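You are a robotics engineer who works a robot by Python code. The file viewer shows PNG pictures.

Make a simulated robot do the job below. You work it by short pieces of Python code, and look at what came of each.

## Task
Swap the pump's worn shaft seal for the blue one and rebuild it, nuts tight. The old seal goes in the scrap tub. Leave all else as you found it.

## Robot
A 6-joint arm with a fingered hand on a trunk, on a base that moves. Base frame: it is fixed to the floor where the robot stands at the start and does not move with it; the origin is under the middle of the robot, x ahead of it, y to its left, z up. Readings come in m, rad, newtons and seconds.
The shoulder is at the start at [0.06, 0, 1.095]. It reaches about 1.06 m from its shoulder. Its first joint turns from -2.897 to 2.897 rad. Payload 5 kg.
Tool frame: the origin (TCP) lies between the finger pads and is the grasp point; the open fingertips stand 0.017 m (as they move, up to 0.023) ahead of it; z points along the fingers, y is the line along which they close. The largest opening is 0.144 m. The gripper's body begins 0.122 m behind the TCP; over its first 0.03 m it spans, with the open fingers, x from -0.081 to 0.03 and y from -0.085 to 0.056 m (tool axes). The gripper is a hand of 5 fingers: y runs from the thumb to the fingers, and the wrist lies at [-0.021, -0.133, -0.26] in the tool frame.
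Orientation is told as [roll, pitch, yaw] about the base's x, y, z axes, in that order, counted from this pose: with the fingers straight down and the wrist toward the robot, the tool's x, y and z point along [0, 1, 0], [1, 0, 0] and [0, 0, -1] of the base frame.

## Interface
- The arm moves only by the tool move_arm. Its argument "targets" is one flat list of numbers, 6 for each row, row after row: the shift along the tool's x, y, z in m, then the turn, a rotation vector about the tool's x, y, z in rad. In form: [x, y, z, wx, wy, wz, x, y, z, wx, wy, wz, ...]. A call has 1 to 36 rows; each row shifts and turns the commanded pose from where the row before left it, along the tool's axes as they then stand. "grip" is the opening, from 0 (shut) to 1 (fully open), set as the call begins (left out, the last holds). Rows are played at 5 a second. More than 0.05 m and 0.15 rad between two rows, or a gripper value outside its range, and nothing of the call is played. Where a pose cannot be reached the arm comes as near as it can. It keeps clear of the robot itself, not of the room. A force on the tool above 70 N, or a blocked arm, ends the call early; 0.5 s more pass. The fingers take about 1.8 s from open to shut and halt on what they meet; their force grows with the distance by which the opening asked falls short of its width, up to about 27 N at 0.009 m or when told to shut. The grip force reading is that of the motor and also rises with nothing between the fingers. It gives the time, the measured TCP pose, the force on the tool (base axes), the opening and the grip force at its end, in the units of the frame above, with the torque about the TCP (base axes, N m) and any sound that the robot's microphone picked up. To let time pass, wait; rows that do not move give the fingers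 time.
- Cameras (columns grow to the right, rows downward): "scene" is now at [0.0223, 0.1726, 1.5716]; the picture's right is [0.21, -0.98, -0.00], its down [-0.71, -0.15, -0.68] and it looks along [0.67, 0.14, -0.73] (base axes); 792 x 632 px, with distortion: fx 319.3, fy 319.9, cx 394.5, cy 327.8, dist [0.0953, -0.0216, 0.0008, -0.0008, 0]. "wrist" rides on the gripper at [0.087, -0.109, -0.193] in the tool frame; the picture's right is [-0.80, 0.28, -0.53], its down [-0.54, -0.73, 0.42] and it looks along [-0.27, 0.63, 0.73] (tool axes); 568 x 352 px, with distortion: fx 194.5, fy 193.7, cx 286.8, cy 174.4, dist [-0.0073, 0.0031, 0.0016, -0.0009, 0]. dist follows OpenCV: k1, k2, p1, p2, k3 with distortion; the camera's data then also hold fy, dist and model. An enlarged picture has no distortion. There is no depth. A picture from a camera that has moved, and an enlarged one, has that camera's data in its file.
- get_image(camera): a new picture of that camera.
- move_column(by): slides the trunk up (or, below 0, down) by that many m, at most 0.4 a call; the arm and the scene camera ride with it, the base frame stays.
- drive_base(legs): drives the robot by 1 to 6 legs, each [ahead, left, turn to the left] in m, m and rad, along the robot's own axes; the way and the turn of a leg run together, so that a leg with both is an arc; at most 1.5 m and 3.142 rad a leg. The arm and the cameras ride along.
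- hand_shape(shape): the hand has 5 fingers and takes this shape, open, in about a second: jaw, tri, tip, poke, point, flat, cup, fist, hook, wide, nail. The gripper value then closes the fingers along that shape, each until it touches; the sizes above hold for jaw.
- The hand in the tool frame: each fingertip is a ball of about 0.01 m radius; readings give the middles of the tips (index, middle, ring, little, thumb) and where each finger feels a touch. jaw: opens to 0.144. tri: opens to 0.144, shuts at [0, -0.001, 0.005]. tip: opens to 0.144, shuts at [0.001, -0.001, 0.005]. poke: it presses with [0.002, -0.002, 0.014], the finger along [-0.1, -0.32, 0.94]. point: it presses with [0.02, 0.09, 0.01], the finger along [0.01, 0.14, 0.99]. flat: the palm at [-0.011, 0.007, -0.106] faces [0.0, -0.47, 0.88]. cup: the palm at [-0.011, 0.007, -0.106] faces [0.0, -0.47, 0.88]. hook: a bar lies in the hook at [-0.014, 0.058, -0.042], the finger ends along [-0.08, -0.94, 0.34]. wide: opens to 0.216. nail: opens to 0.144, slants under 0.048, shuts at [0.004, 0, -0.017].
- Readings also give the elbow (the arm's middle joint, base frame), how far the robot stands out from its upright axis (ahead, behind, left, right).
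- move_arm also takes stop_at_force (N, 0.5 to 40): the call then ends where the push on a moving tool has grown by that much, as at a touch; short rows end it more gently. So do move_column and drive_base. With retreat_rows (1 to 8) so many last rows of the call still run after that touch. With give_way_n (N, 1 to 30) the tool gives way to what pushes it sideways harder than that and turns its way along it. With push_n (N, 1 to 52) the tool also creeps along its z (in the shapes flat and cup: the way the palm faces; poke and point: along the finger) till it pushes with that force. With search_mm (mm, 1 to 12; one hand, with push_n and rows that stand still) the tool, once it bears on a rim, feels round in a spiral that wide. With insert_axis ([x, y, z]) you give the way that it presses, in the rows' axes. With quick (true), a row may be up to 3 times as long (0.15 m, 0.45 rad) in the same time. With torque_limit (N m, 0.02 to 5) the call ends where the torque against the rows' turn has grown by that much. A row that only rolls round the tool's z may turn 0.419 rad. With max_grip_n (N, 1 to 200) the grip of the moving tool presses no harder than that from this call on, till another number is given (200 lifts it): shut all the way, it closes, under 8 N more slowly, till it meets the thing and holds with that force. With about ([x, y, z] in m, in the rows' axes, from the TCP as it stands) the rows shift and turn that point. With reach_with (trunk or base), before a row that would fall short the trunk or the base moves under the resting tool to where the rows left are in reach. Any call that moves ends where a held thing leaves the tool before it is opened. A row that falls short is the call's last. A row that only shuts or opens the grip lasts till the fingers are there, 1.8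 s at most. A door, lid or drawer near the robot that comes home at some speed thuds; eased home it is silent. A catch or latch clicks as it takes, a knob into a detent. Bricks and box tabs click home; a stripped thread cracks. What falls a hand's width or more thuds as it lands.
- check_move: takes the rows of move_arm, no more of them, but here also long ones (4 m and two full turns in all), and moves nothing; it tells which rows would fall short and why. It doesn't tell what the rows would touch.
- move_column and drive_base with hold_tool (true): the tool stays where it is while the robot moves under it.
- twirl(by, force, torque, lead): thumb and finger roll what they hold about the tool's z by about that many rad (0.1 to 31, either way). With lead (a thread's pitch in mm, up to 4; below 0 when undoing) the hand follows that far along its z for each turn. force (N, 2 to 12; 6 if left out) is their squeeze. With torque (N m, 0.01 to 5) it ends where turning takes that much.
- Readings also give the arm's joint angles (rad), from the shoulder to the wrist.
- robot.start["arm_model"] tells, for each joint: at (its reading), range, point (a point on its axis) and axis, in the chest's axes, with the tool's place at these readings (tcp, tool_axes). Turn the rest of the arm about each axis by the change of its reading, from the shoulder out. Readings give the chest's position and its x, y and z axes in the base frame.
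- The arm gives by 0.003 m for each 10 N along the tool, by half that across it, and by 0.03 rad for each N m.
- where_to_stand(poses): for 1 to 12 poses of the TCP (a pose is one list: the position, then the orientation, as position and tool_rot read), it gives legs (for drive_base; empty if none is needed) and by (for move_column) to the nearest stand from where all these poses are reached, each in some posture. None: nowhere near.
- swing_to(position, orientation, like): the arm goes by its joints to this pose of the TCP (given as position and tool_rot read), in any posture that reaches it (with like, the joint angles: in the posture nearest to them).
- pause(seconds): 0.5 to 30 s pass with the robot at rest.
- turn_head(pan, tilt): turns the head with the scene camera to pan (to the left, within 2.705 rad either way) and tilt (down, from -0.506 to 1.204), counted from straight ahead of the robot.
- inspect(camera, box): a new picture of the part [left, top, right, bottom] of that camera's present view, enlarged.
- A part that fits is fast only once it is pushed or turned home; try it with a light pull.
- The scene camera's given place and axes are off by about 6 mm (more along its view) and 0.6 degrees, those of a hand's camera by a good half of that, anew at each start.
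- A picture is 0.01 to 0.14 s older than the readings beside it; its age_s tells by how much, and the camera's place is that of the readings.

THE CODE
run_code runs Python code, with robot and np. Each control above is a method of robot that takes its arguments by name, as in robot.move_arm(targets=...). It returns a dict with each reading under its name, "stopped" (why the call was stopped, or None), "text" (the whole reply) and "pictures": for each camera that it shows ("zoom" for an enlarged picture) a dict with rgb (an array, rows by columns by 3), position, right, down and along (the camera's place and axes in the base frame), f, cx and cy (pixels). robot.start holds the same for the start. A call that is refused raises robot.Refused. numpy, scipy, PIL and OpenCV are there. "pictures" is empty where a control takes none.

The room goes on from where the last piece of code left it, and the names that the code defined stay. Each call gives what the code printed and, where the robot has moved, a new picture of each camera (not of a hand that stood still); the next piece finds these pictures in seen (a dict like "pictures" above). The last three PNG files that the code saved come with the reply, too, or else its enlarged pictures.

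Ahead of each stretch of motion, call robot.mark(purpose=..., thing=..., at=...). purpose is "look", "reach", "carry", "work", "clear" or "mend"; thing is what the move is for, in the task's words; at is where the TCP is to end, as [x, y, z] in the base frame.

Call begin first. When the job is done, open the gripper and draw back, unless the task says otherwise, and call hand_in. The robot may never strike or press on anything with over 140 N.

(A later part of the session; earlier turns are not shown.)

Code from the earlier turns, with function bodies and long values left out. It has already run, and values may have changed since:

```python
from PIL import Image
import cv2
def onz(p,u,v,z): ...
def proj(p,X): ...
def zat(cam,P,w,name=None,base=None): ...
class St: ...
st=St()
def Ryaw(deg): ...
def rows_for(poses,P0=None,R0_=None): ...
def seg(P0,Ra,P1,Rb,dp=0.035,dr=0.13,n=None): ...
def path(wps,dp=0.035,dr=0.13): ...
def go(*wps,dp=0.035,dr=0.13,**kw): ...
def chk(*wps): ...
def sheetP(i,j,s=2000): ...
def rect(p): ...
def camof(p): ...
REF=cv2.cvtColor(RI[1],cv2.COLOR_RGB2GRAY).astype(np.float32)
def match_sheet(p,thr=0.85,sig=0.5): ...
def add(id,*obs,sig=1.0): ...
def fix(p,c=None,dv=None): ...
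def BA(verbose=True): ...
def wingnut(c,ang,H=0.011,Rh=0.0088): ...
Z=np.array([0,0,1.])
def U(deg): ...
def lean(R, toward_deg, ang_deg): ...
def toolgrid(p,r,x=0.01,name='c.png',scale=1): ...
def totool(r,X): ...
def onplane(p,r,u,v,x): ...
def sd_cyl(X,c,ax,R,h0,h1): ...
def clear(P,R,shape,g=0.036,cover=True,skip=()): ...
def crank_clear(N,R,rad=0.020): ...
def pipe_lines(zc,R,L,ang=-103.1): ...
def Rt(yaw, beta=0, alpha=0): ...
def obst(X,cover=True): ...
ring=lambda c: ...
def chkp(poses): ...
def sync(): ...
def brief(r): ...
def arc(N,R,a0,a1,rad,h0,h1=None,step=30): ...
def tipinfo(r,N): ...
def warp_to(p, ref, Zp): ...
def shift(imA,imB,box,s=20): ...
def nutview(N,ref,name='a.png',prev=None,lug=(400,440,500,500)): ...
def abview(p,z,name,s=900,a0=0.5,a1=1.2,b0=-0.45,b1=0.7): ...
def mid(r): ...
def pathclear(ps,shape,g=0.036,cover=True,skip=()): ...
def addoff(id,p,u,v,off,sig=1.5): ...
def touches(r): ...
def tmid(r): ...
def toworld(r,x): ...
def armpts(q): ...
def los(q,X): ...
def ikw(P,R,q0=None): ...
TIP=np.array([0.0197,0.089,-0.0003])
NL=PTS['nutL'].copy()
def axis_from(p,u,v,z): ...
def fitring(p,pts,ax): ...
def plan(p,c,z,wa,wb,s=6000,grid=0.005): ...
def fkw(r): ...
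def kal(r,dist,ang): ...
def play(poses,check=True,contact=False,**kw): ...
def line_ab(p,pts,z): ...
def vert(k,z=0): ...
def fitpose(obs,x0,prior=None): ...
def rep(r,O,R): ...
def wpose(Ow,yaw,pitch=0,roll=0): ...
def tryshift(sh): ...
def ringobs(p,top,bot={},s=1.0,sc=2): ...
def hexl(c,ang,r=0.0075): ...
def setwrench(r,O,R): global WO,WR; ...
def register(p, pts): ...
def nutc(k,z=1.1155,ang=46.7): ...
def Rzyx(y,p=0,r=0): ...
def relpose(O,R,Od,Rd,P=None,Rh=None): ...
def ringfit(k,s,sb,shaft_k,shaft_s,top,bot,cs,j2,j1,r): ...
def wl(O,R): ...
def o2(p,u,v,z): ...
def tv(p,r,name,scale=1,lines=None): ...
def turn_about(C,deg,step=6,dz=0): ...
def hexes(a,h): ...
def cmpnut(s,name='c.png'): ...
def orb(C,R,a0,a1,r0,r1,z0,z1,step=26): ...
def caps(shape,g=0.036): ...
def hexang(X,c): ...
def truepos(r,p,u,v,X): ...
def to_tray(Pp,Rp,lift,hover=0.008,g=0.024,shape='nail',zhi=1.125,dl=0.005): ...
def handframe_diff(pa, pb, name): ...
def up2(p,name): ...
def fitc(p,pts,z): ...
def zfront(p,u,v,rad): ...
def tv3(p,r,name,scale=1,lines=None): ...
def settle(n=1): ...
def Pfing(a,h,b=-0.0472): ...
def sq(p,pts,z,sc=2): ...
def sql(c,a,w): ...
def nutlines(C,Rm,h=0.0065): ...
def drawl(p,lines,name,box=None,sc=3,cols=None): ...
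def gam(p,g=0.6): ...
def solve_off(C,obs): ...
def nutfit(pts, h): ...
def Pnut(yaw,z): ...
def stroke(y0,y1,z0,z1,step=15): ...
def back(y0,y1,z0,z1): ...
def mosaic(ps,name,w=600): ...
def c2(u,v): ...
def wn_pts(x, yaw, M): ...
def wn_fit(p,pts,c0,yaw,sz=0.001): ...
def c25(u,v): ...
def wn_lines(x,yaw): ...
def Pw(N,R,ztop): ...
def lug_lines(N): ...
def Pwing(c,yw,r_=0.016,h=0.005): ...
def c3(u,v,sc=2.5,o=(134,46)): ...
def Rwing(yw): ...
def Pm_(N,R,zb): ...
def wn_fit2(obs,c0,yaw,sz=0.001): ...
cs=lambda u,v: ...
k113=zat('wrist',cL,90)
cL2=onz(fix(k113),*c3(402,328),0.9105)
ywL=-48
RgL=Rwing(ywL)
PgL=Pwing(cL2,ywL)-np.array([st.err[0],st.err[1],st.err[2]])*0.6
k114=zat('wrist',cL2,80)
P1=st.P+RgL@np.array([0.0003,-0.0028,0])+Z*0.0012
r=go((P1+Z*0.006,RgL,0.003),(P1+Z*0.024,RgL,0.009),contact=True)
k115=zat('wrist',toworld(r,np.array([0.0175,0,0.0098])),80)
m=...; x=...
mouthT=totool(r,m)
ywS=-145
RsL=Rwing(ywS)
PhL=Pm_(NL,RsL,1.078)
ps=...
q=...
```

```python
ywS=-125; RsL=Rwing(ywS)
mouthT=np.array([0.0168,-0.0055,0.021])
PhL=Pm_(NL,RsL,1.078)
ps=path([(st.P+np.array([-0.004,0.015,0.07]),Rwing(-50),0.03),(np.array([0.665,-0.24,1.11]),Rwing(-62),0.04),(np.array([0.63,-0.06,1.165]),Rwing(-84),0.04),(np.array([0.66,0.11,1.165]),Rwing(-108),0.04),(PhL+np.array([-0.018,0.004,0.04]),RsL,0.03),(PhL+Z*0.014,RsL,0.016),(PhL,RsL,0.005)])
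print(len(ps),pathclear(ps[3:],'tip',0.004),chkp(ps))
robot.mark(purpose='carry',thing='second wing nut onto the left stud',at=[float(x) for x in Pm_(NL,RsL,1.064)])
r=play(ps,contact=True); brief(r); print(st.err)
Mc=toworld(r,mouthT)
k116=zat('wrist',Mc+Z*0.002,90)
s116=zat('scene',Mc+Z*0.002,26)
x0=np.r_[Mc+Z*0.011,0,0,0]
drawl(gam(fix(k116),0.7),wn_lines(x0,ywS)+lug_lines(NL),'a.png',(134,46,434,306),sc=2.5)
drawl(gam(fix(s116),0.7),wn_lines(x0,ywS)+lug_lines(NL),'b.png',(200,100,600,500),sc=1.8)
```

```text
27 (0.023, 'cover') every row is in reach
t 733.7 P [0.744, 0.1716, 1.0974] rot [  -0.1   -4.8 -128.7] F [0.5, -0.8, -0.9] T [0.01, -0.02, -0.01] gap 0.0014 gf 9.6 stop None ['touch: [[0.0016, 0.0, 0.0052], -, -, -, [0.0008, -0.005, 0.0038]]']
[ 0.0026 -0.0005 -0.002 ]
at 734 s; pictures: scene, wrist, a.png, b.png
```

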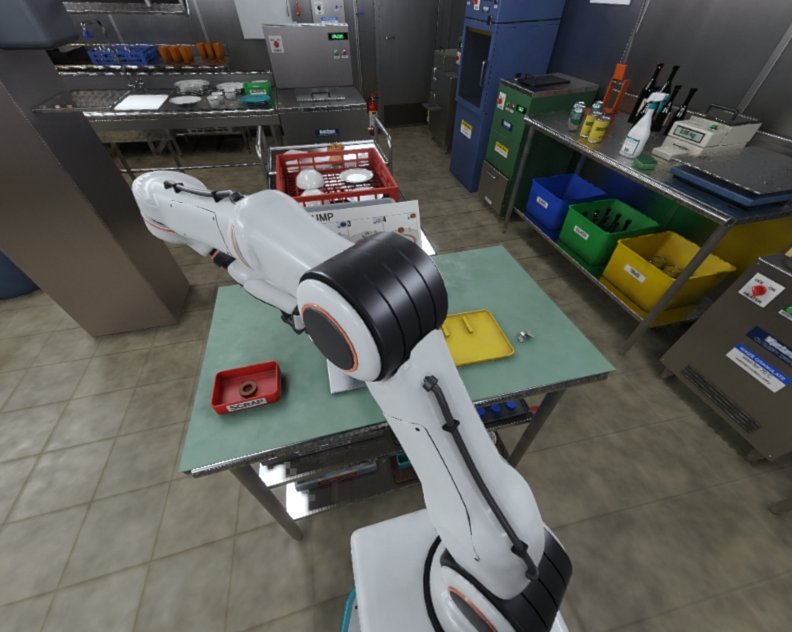

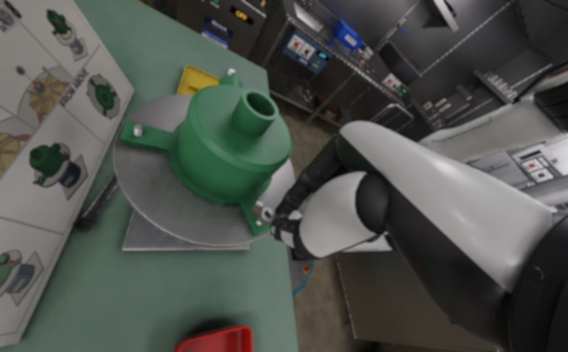

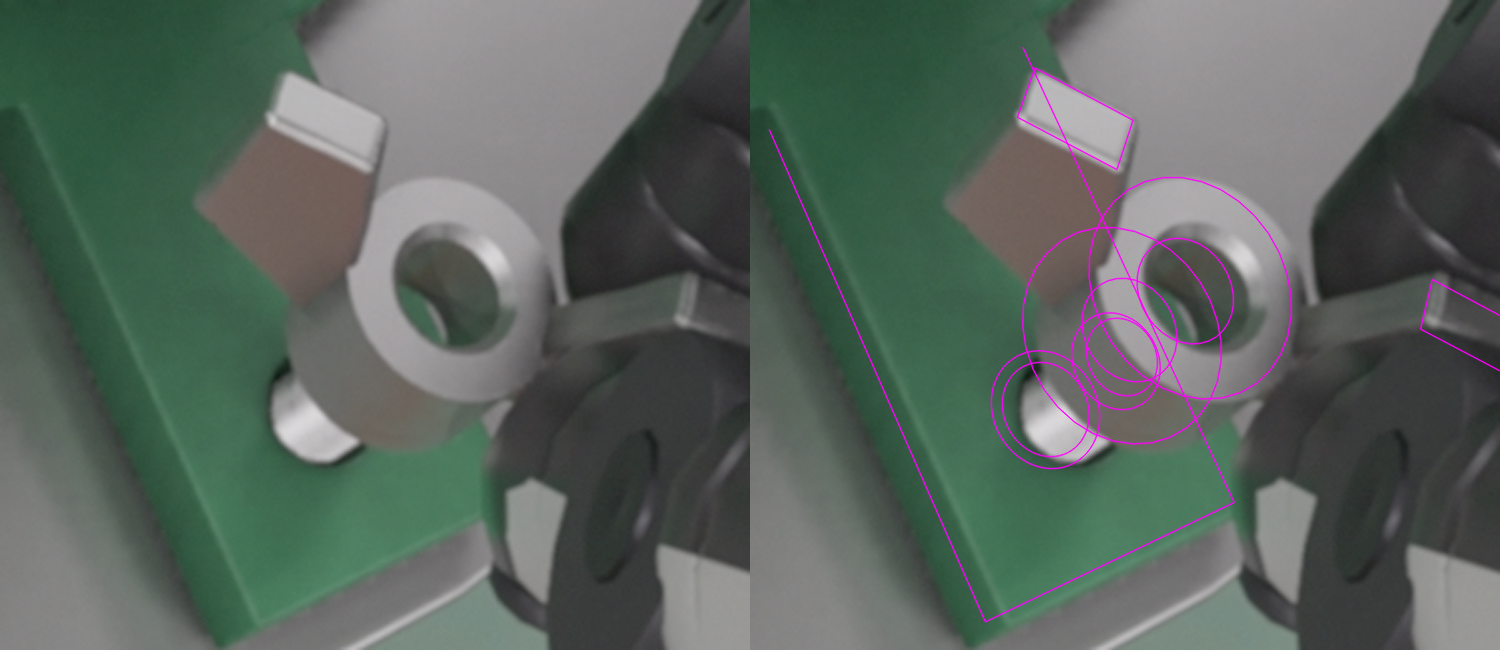

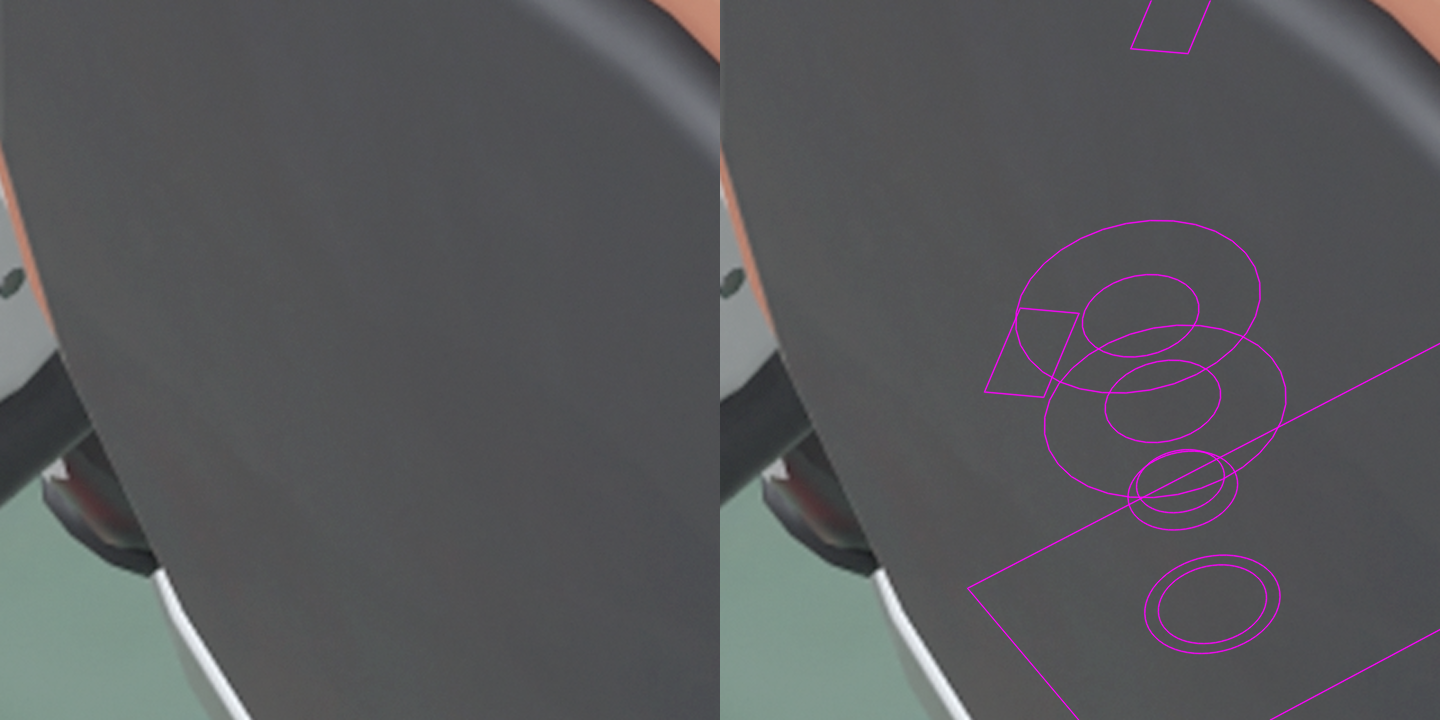

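```python
ow=(fix(k116),[c3(285,70),c3(389,121),c3(373,174),c3(266,121),c3(688,273),c3(677,322),None,None,c3(450,290),c3(194,206)],(20/2.5,4/2.5),1.2)
for dz in (-0.001,0,0.001):
    x,m=wn_fit2([ow],Mc+Z*(0.011+dz),ywS,sz=0.0001); print('mouth-stud mm',((m-NL)[:2]*1000).round(2))
```

```text
hub top [0.7596 0.1637 1.086 ] tilt [ 1.9 -1.8  0.6] mouth [0.7595 0.1642 1.075 ] res [ 0.3  0.9 -1.1  0.4 -0.7 -1.   1.2  0.1  0.9  0.2  1.2  0.1  0.8  0.3 -2.4 -1.2]
mouth-stud mm [ 2.51 -0.4 ]
hub top [0.7603 0.164  1.087 ] tilt [ 1.7 -1.5  0.9] mouth [0.7602 0.1644 1.076 ] res [ 0.2  0.8 -1.1  0.3 -0.6 -1.   1.1  0.1  1.3  0.2  1.6  0.3  0.6  0.2 -2.9 -1.2]
mouth-stud mm [ 3.24 -0.21]
hub top [0.7609 0.1642 1.088 ] tilt [ 1.6 -1.2  1.1] mouth [0.7609 0.1646 1.077 ] res [ 0.1  0.7 -1.   0.3 -0.5 -0.9  1.1  0.2  1.7  0.2  2.   0.4  0.5  0.1 -3.4 -1.3]
mouth-stud mm [ 3.97 -0.02]
at 734 s; pictures: none, as the robot has not moved
```

```python
r=go((st.P+np.array([-0.0028,0.0003,-0.0022]),RsL,0.002),contact=True); brief(r); print(st.err)
Mc=toworld(r,mouthT); print(Mc)
Mc2=np.r_[NL[:2],Mc[2]]
k117=zat('wrist',Mc2+Z*0.002,90)
x0=np.r_[Mc2+Z*0.011+np.array([0.0001,-0.0004,0]),1.7,-1.5,0.9]
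drawl(gam(fix(k117),0.7),wn_lines(x0,ywS)+lug_lines(NL),'a.png',(134,46,434,306),sc=2.5)
```

```text
t 734.5 P [0.7393, 0.1729, 1.0953] rot [  -0.1   -4.8 -128.6] F [-0.4, 0.1, 0.1] T [0.03, 0.02, -0.02] gap 0.0014 gf 10.2 stop None ['touch: [[0.0024, 0.0001, 0.005], -, -, -, [0.0003, -0.0052, 0.0039]]']
[ 0.0007  0.0005 -0.0019]
[0.7547 0.1653 1.0739]
at 735 s; pictures: scene, wrist, a.png
```

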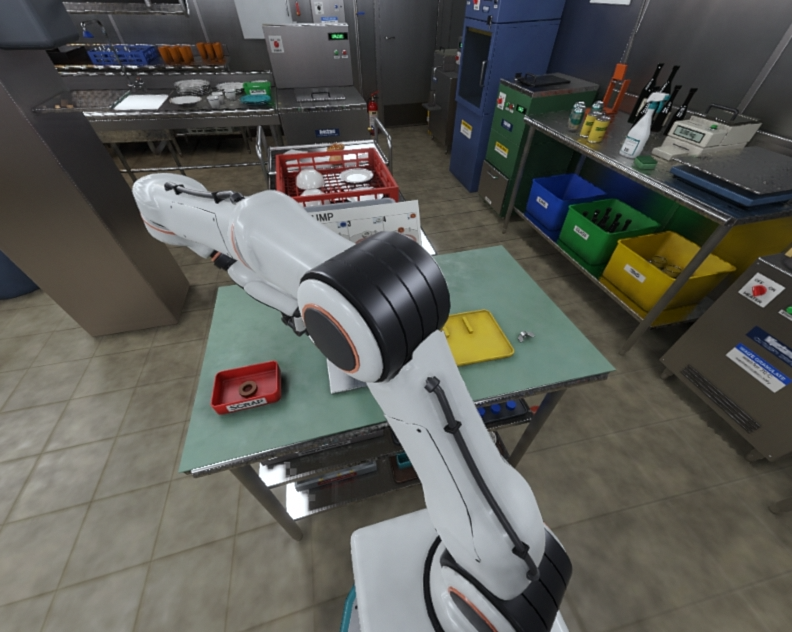

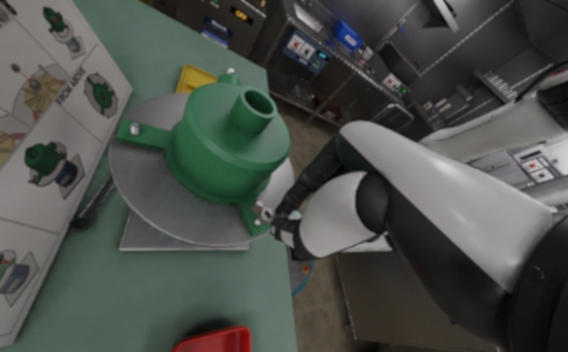

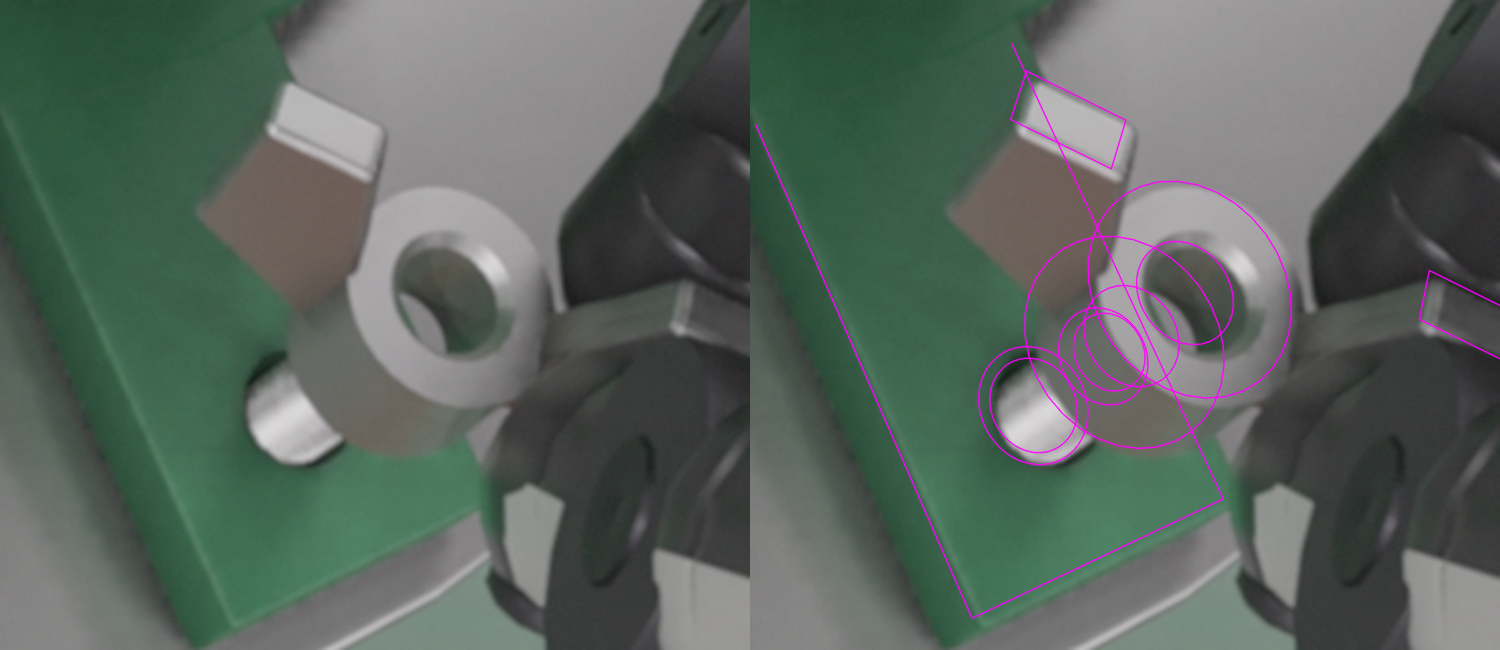

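```python
r=go((st.P+np.array([0,0,-0.0095]),RsL,0.0016),contact=True,stop_at_force=2.5); brief(r); print(st.err)
Mc3=np.r_[NL[:2],1.0645]
k118=zat('wrist',Mc3+Z*0.004,90)
x0=np.r_[Mc3+Z*0.011,0,0,1.0]
drawl(gam(fix(k118),0.7),wn_lines(x0,ywS)+lug_lines(NL)[:1],'a.png',(134,46,434,306),sc=2.5)
s118=zat('scene',np.array([0.627,-0.363,0.908]),36,'b.png')
```

```text
t 736.2 P [0.7413, 0.1723, 1.0847] rot [  -0.1   -4.8 -128.7] F [0.3, 0.8, 0.1] T [-0.04, 0.0, -0.04] gap 0.0014 gf 10.1 stop None ['touch: [[0.0023, -0.0001, 0.0051], -, -, -, [0.0007, -0.0056, 0.0041]]']
[ 0.0027 -0.0001 -0.003 ]
at 736 s; pictures: scene, wrist, a.png, b.png
```

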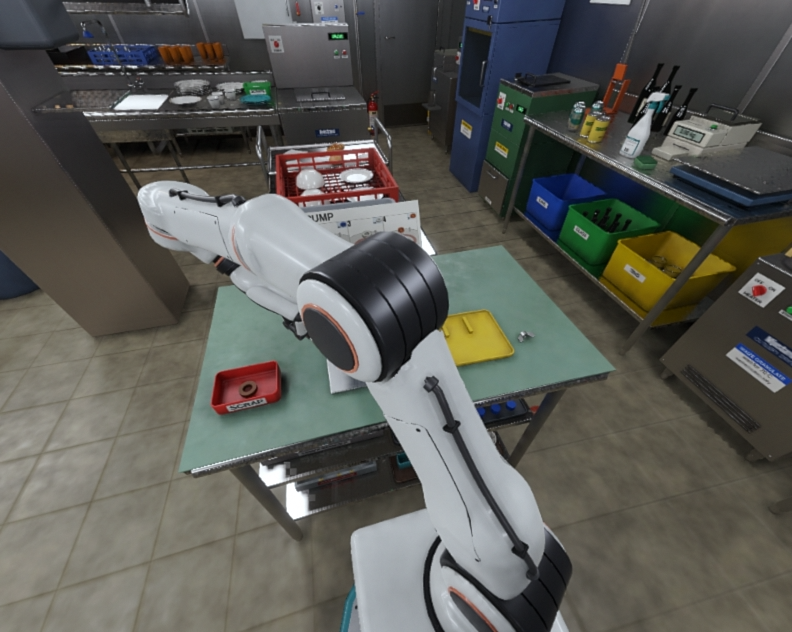

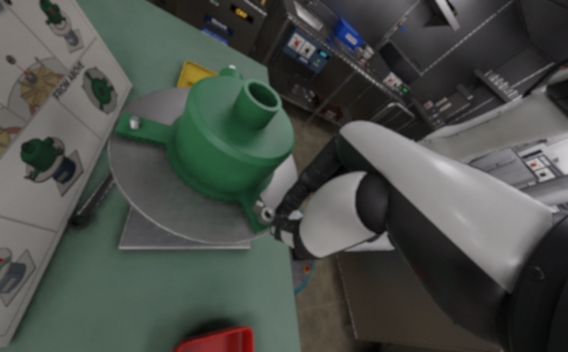

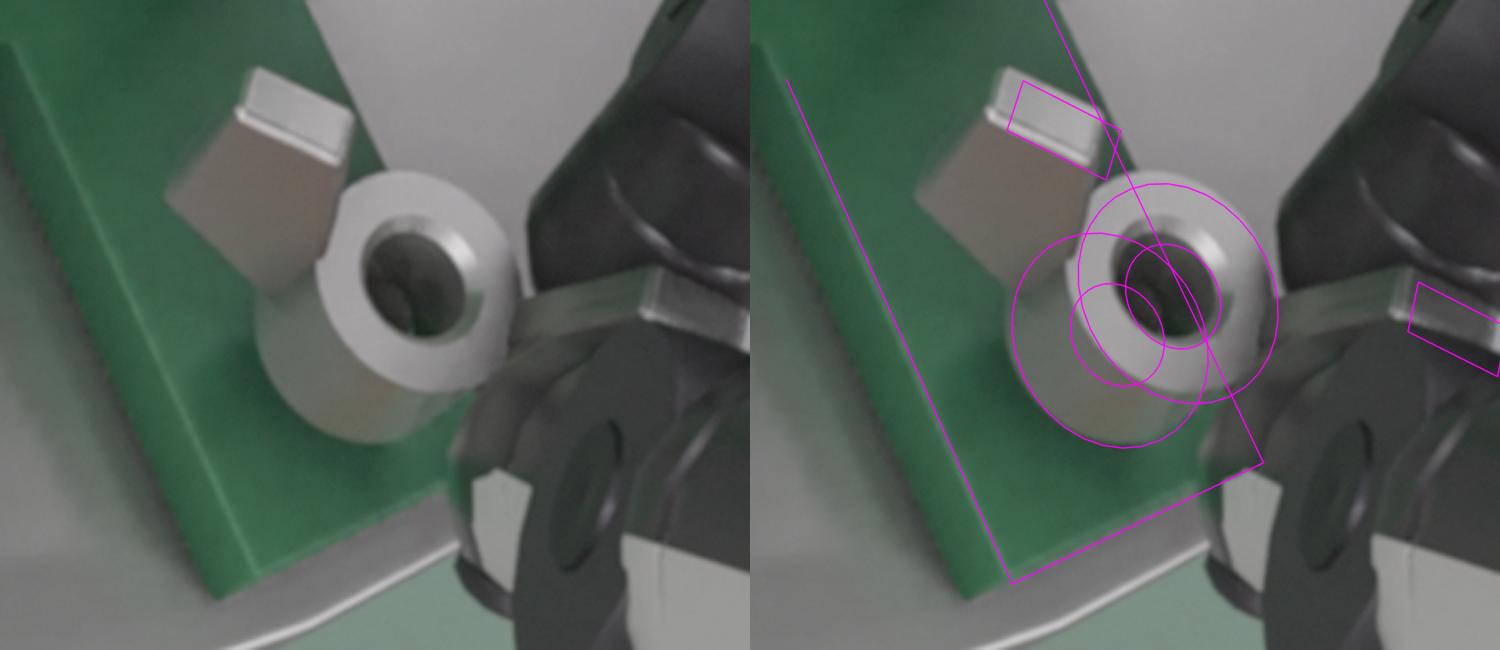

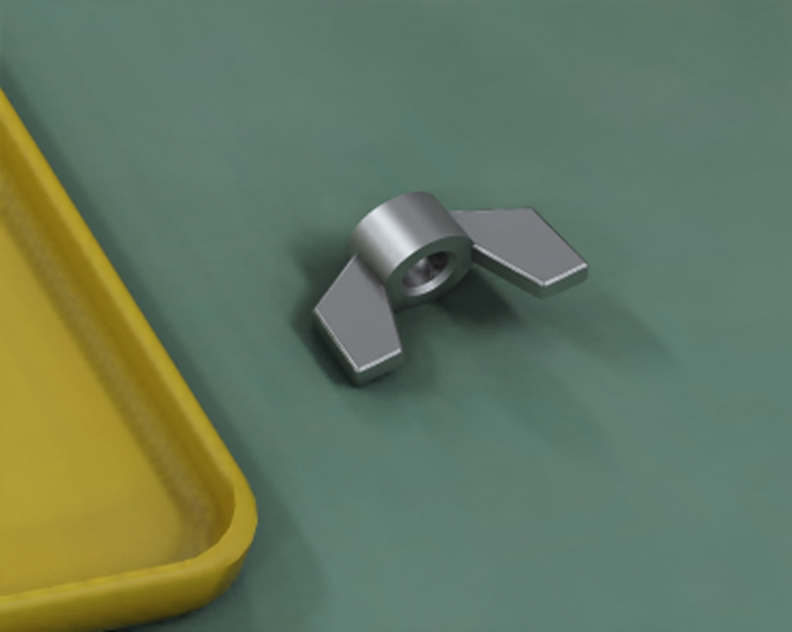

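```python
RkL=Ryaw(-80)
aS=-125+20
Pst=arc(NL,RkL,aS+1,aS,0.018,0.045)[0][0]
robot.mark(purpose='clear',thing='wing nut on the left stud',at=[float(x) for x in Pst])
Pa=st.P.copy(); Ra=st.R.copy()
ps=[(Pa,Ra)]*3+path([(Pa+Z*0.028,Ra,0.012),(Pst+Z*0.005,RkL,0.025)])
print(pathclear(ps,'tip',0.024),clear(Pst,RkL,'tip',0.144),pathclear(arc(NL,RkL,0,360,0.018,0.006),'point'))
r=play(ps,grip=0.024/0.144,contact=True); brief(r)
robot.mark(purpose='work',thing='spin the left wing nut down',at=[float(x) for x in arc(NL,RkL,aS+1,aS,0.018,0.006)[0][0]])
r=robot.hand_shape(shape='point'); st.r=r
k119=zat('wrist',NL+Z*0.008,70)
drawl(gam(fix(k119),0.7),wn_lines(np.r_[NL[:2],1.074,0,0,0],ywS),'a.png',(134,46,434,306),sc=2)
s119=zat('scene',NL+Z*0.008,22,'b.png')
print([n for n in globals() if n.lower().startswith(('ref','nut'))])
```

```text
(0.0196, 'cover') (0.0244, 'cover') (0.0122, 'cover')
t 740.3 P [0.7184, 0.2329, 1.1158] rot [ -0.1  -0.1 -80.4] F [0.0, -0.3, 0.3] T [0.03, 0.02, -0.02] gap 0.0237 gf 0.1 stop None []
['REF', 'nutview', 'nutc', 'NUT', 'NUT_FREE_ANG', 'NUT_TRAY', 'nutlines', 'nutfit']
at 742 s; pictures: scene, wrist, a.png, b.png
```

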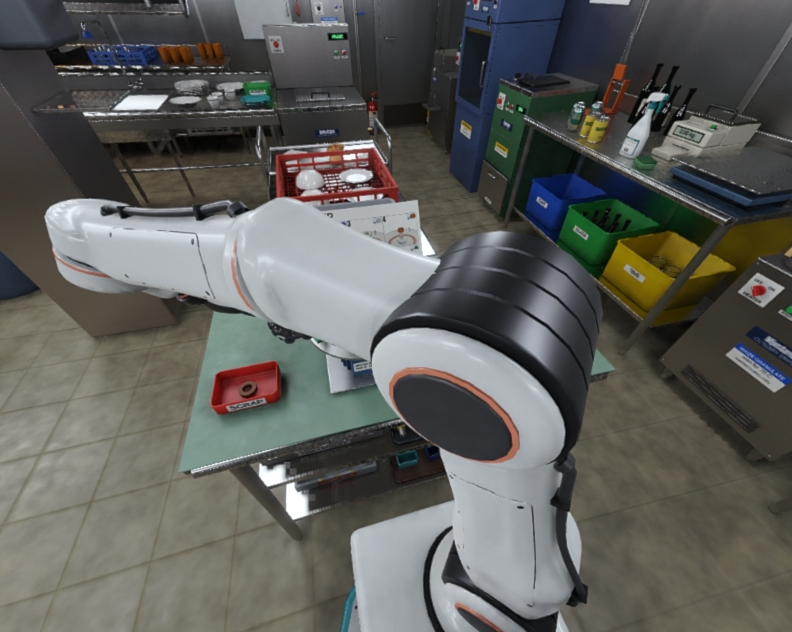

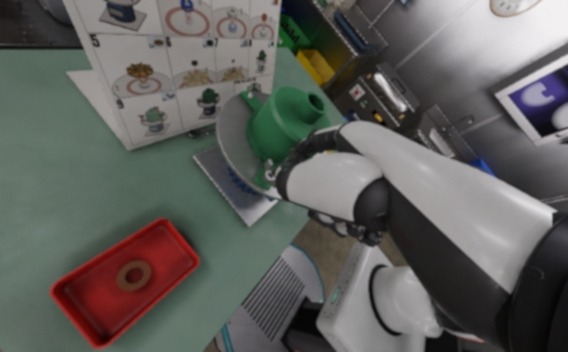

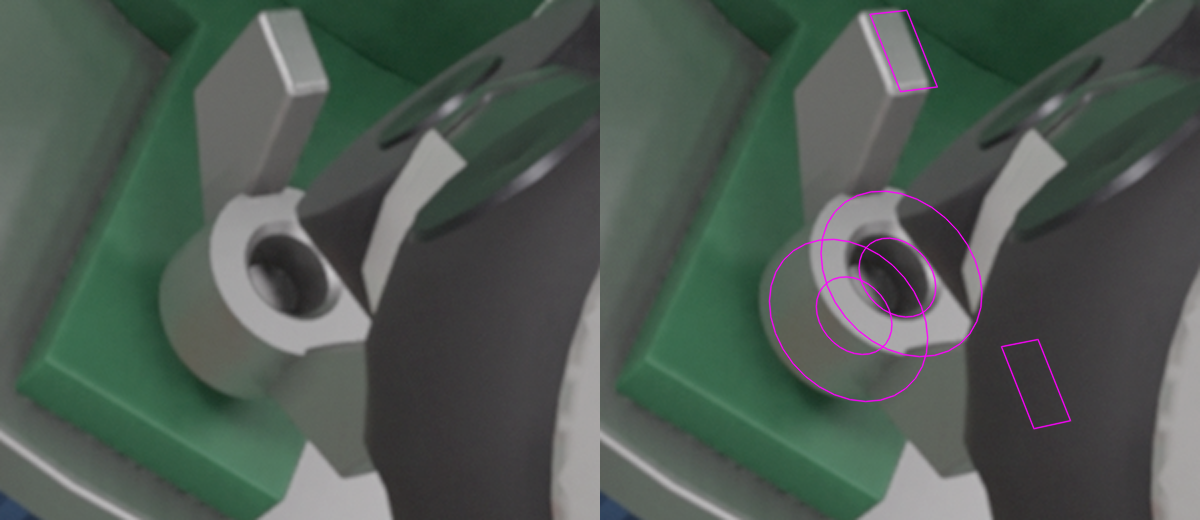

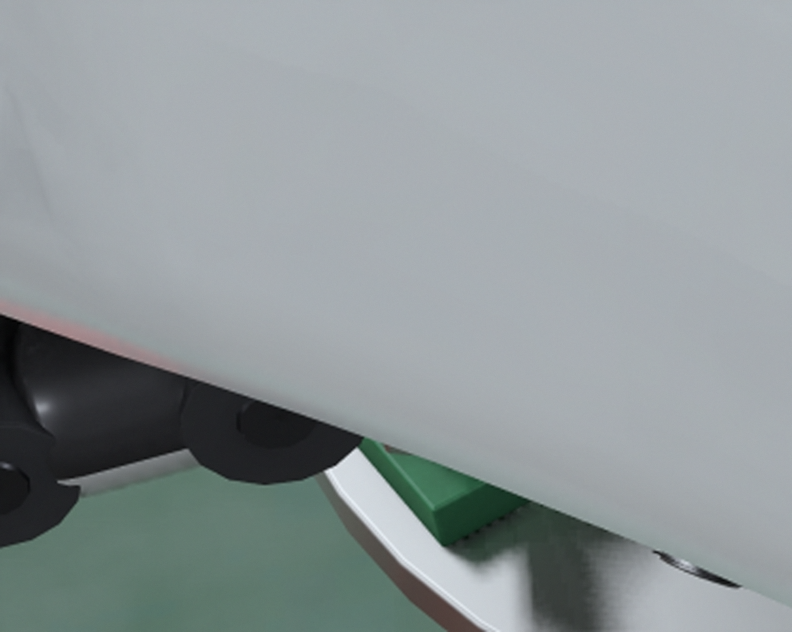

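```python
def crank(N,R,a0,a1,aref,h_ref=0.0110,rad=0.018,step=26):
    hh=lambda a: max(0.0056,h_ref-0.00125*max(0,aref-a)/360)
    return arc(N,R,a0,a1,rad,hh(a0),hh(a1),step=step)
P1=arc(NL,RkL,aS+1,aS,0.019,0.012)[0][0]
ps=path([(P1+Z*0.008,RkL,0.014),(P1,RkL,0.008)])+crank(NL,RkL,aS,aS-830,-170)
print(len(ps))
r=play(ps,contact=True); brief(r); aL=aS-830
X=toworld(r,np.array(r['fingertips'][0])); print('ball',((X-NL)*1000).round(1),'cmd ang',aL%360)
k120=zat('wrist',NL+Z*0.008,70)
drawl(gam(fix(k120),0.7),wn_lines(np.r_[NL[:2],1.0714,0,0,0],aL-45-90)+lug_lines(NL)[:1],'a.png',(134,46,434,306),sc=2)
```

```text
37
t 750.8 P [0.7083, 0.2591, 1.074] rot [ -0.2  -0.2 -80.9] F [-2.8, -0.4, 1.1] T [-0.06, -0.05, -0.24] gap 0.1365 gf 0.0 stop None ['touch: [[0.0252, 0.0905, -0.0019], -, -, -, -]']
ball [-15.5   9.8   5.7] cmd ang 145
at 751 s; pictures: scene, wrist, a.png
```

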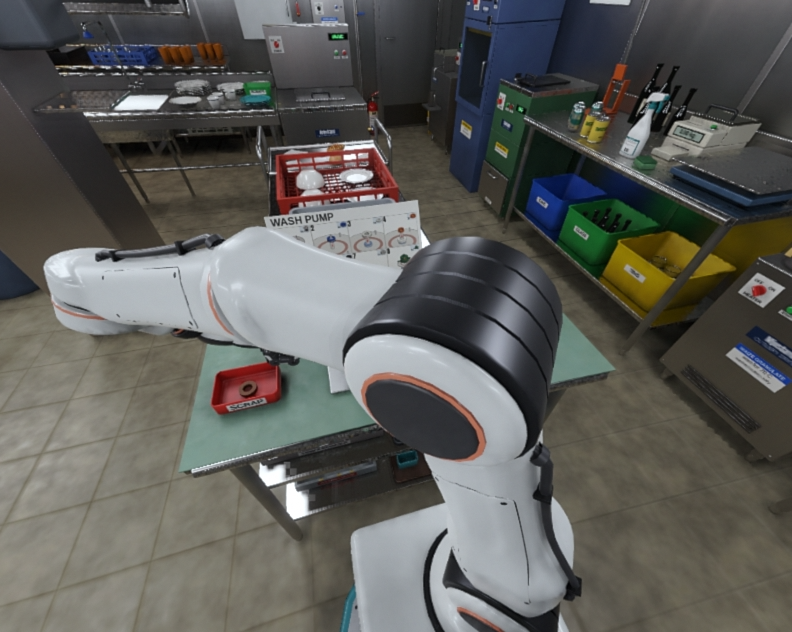

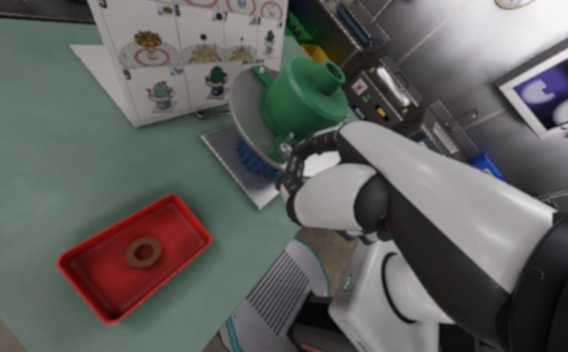

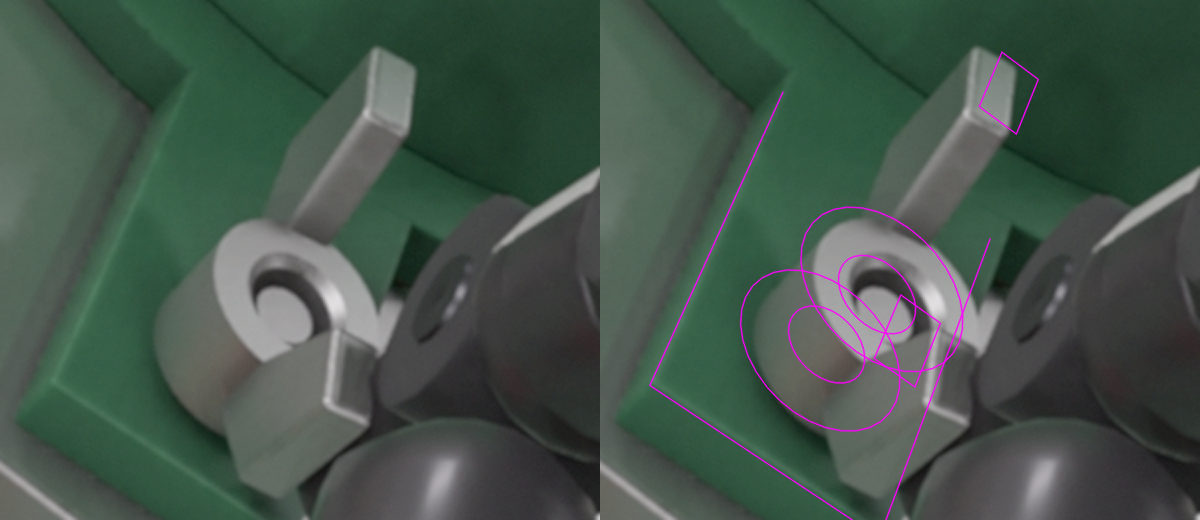

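```python
def crank2(N,R,a0,a1,h0,h1,rad=0.018,step=26): return arc(N,R,a0,a1,rad,h0,h1,step=step)
r=play(crank2(NL,RkL,aL,aL-520,0.0095,0.0082),contact=True); brief(r); aL-=520
r=play(crank2(NL,RkL,aL,aL-648,0.0082,0.0075,step=18),contact=True,stop_at_force=10); brief(r)
def ballang(N,R,r):
    X=toworld(r,np.array(r['fingertips'][0])); C_=st.P+R@TIP
    a=np.degrees(np.arctan2(*(X-N)[1::-1])); c=np.degrees(np.arctan2(*(C_-N)[1::-1]))
    F=np.array(r['ft_force']); print('ball',((X-N)*1000).round(1),'ang',a.round(0),'cmd',c.round(0),'F tang',(F@U(a+90)).round(1),'rad',(F@U(a)).round(1)); return c
aL=ballang(NL,RkL,r)
k121=zat('wrist',NL+Z*0.008,70)
drawl(gam(fix(k121),0.7),wn_lines(np.r_[NL,0,0,0],-13)+lug_lines(NL)[:1],'a.png',(134,46,434,306),sc=2)
```

```text
t 755.3 P [0.7422, 0.2461, 1.074] rot [ -0.1  -0.1 -80.2] F [0.9, 1.6, -0.8] T [0.05, 0.04, 0.13] gap 0.0 gf 0.0 stop None ['touch: [[0.0138, 0.0956, 0.0009], -, -, -, -]']
t 759.2 P [0.715, 0.2656, 1.0723] rot [ -0.3  -0.4 -82.2] F [-7.9, -2.6, 0.9] T [-0.1, -0.06, -0.75] gap 0.0 gf 0.1 stop stopped in row 15: the force on the tool changed by as much as was asked; the commanded pose now lies on the row's line, as far along as the tool got ['touch: [[0.0274, 0.09, -0.0022], -, -, -, -]', "stopped in row 15: the force on the tool changed by as much as was asked; the commanded pose now lies on the row's line, as far along as the tool got"]
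ball [-11.1  16.7   4.2] ang 124.0 cmd 113.0 F tang 8.0 rad 2.2
at 759 s; pictures: scene, wrist, a.png
```

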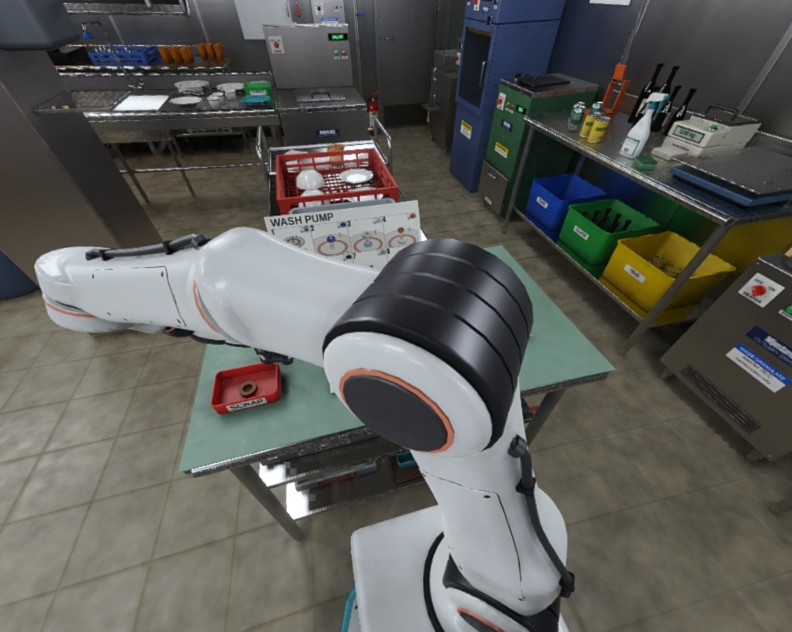

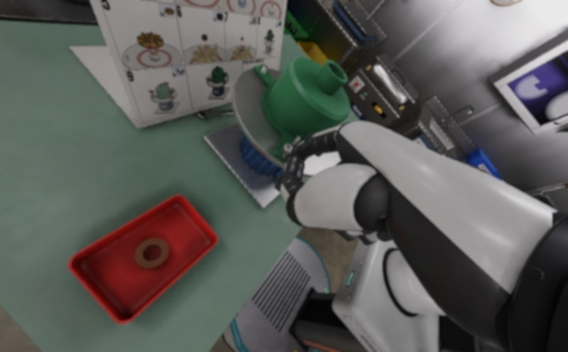

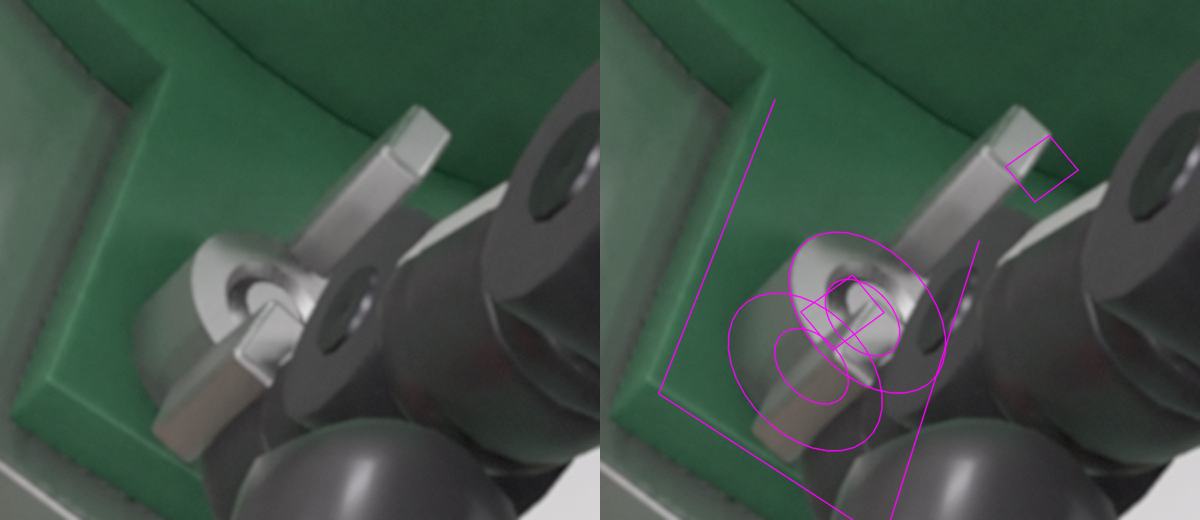

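```python
print(type(REF), list(REF.keys()) if isinstance(REF,dict) else '')
cands=[(n,v) for n,v in globals().items() if isinstance(v,dict) and 'rgb' in v and 'position' in v]
out=[]
for n,v in cands:
    try:
        uv=proj(v,NL)[0]; H,W=v['rgb'].shape[:2]; d=np.linalg.norm(np.array(v['position'])-NL)
        if 0<uv[0]<W and 0<uv[1]<H and v['f']/d>3000 and (NL-np.array(v['position']))@np.array(v['along'])>0: out.append((n,int(v['f']/d/1000)))
    except Exception as e: pass
print(out)
k122=zat('wrist',NL+Z*0.004,40,'a.png')
```

```text
<class 'numpy.ndarray'> 
[('zl', 5), ('nl2', 7), ('wl4', 5), ('w7', 4), ('w8', 5), ('w9', 4), ('wL', 6), ('cvL0', 6), ('cvL1', 6), ('sL', 7), ('fL', 7), ('gL', 6), ('k116', 4), ('s116', 7), ('k117', 4), ('k118', 4), ('k119', 5), ('s119', 7), ('k120', 5), ('k121', 5)]
at 759 s; pictures: a.png
```

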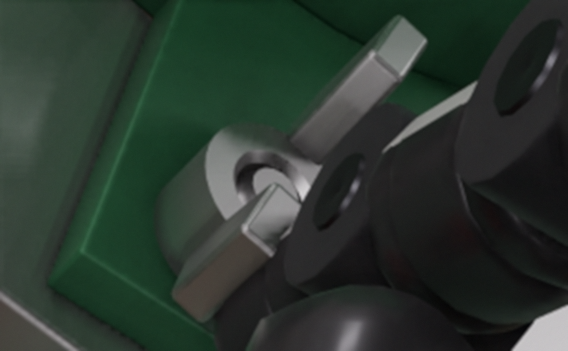

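```python
def crop_at(p,X,w=0.05,size=500):
    d=np.linalg.norm(np.array(p['position'])-X); half=p['f']*w/d/2; u,v=proj(p,X)[0]
    M=np.float32([[size/(2*half),0,-(u-half)*size/(2*half)],[0,size/(2*half),-(v-half)*size/(2*half)]])
    return cv2.warpAffine(gam(p,0.75)['rgb'],M,(size,size),flags=cv2.INTER_CUBIC)
ims=[crop_at(fix(globals()[n]),NL) for n in ('zl','nl2','wl4','w7','w8','k121')]
Image.fromarray(np.vstack([np.hstack(ims[:3]),np.hstack(ims[3:])])).save('a.png')
```

```text
at 759 s; pictures: a.png
```

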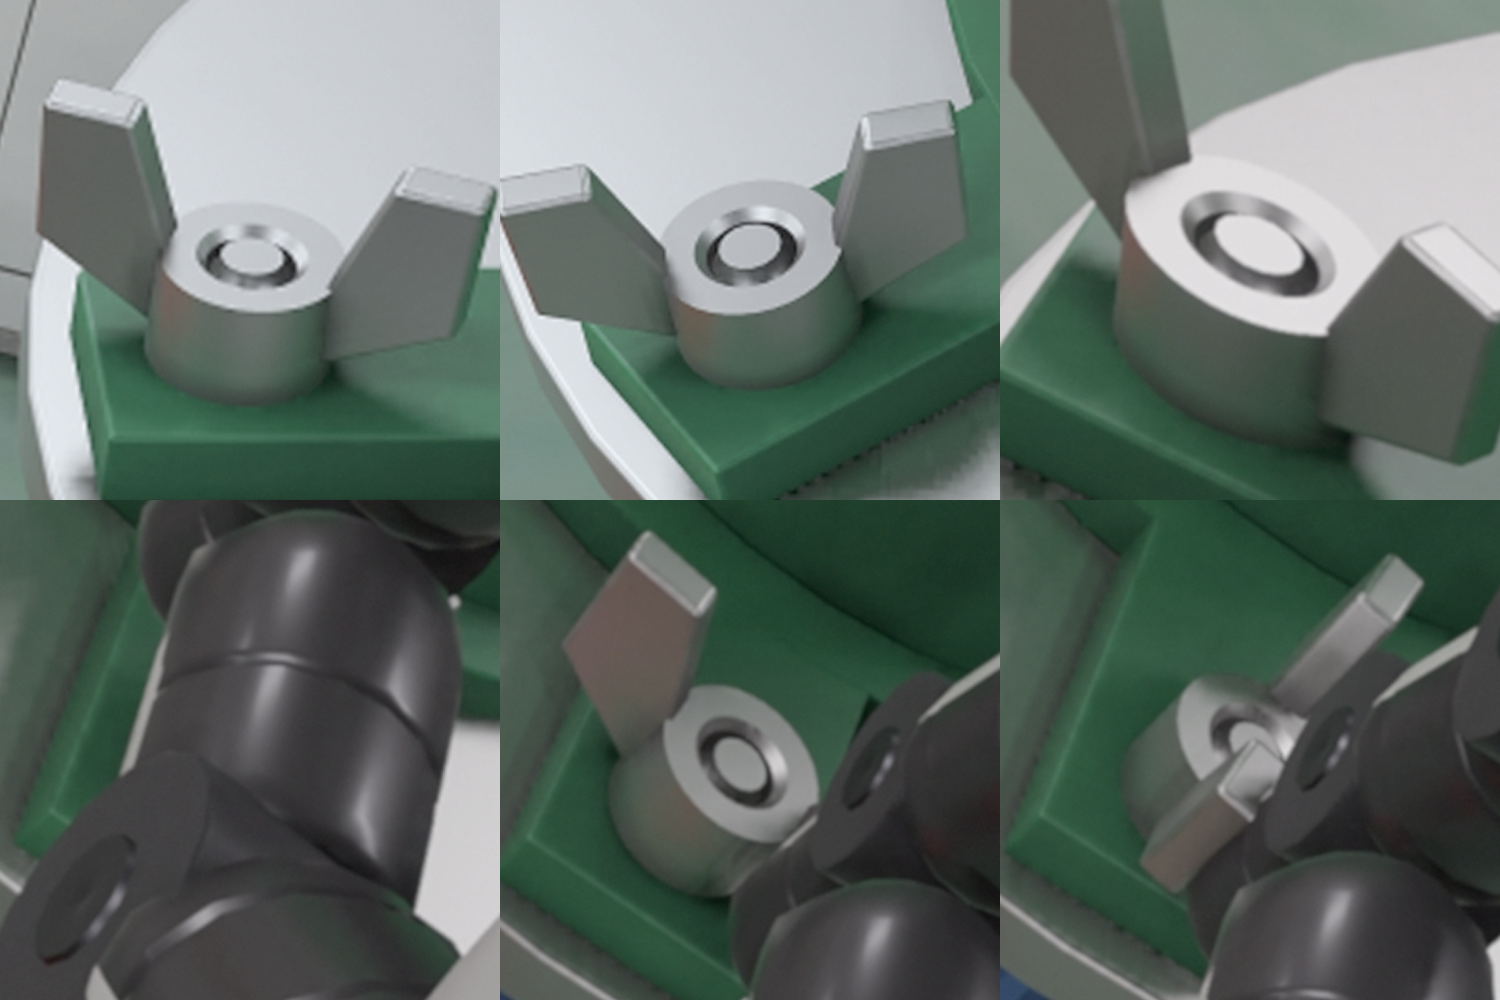

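```python
r=play(arc(NL,RkL,aL,aL-36,0.0185,0.0075,0.0075,step=6),contact=True,stop_at_force=10); brief(r)
aL=ballang(NL,RkL,r)
k123=zat('wrist',NL+Z*0.008,70)
drawl(gam(fix(k123),0.7),wn_lines(np.r_[NL,0,0,0],-13)+lug_lines(NL)[:1],'a.png',(134,46,434,306),sc=2)
```

```text
t 761.2 P [0.719, 0.268, 1.0713] rot [ -0.3  -0.2 -85.4] F [-9.8, -1.8, 1.8] T [-0.18, -0.09, -1.0] gap 0.0 gf 0.1 stop stopped in row 6: the force on the tool changed by as much as was asked; the commanded pose now lies on the row's line, as far along as the tool got ['touch: [[0.0296, 0.0939, -0.0009], -, -, -, -]', "stopped in row 6: the force on the tool changed by as much as was asked; the commanded pose now lies on the row's line, as far along as the tool got"]
ball [-8.3 17.8  3.7] ang 115.0 cmd 99.0 F tang 9.6 rad 2.5
at 761 s; pictures: scene, wrist, a.png
```

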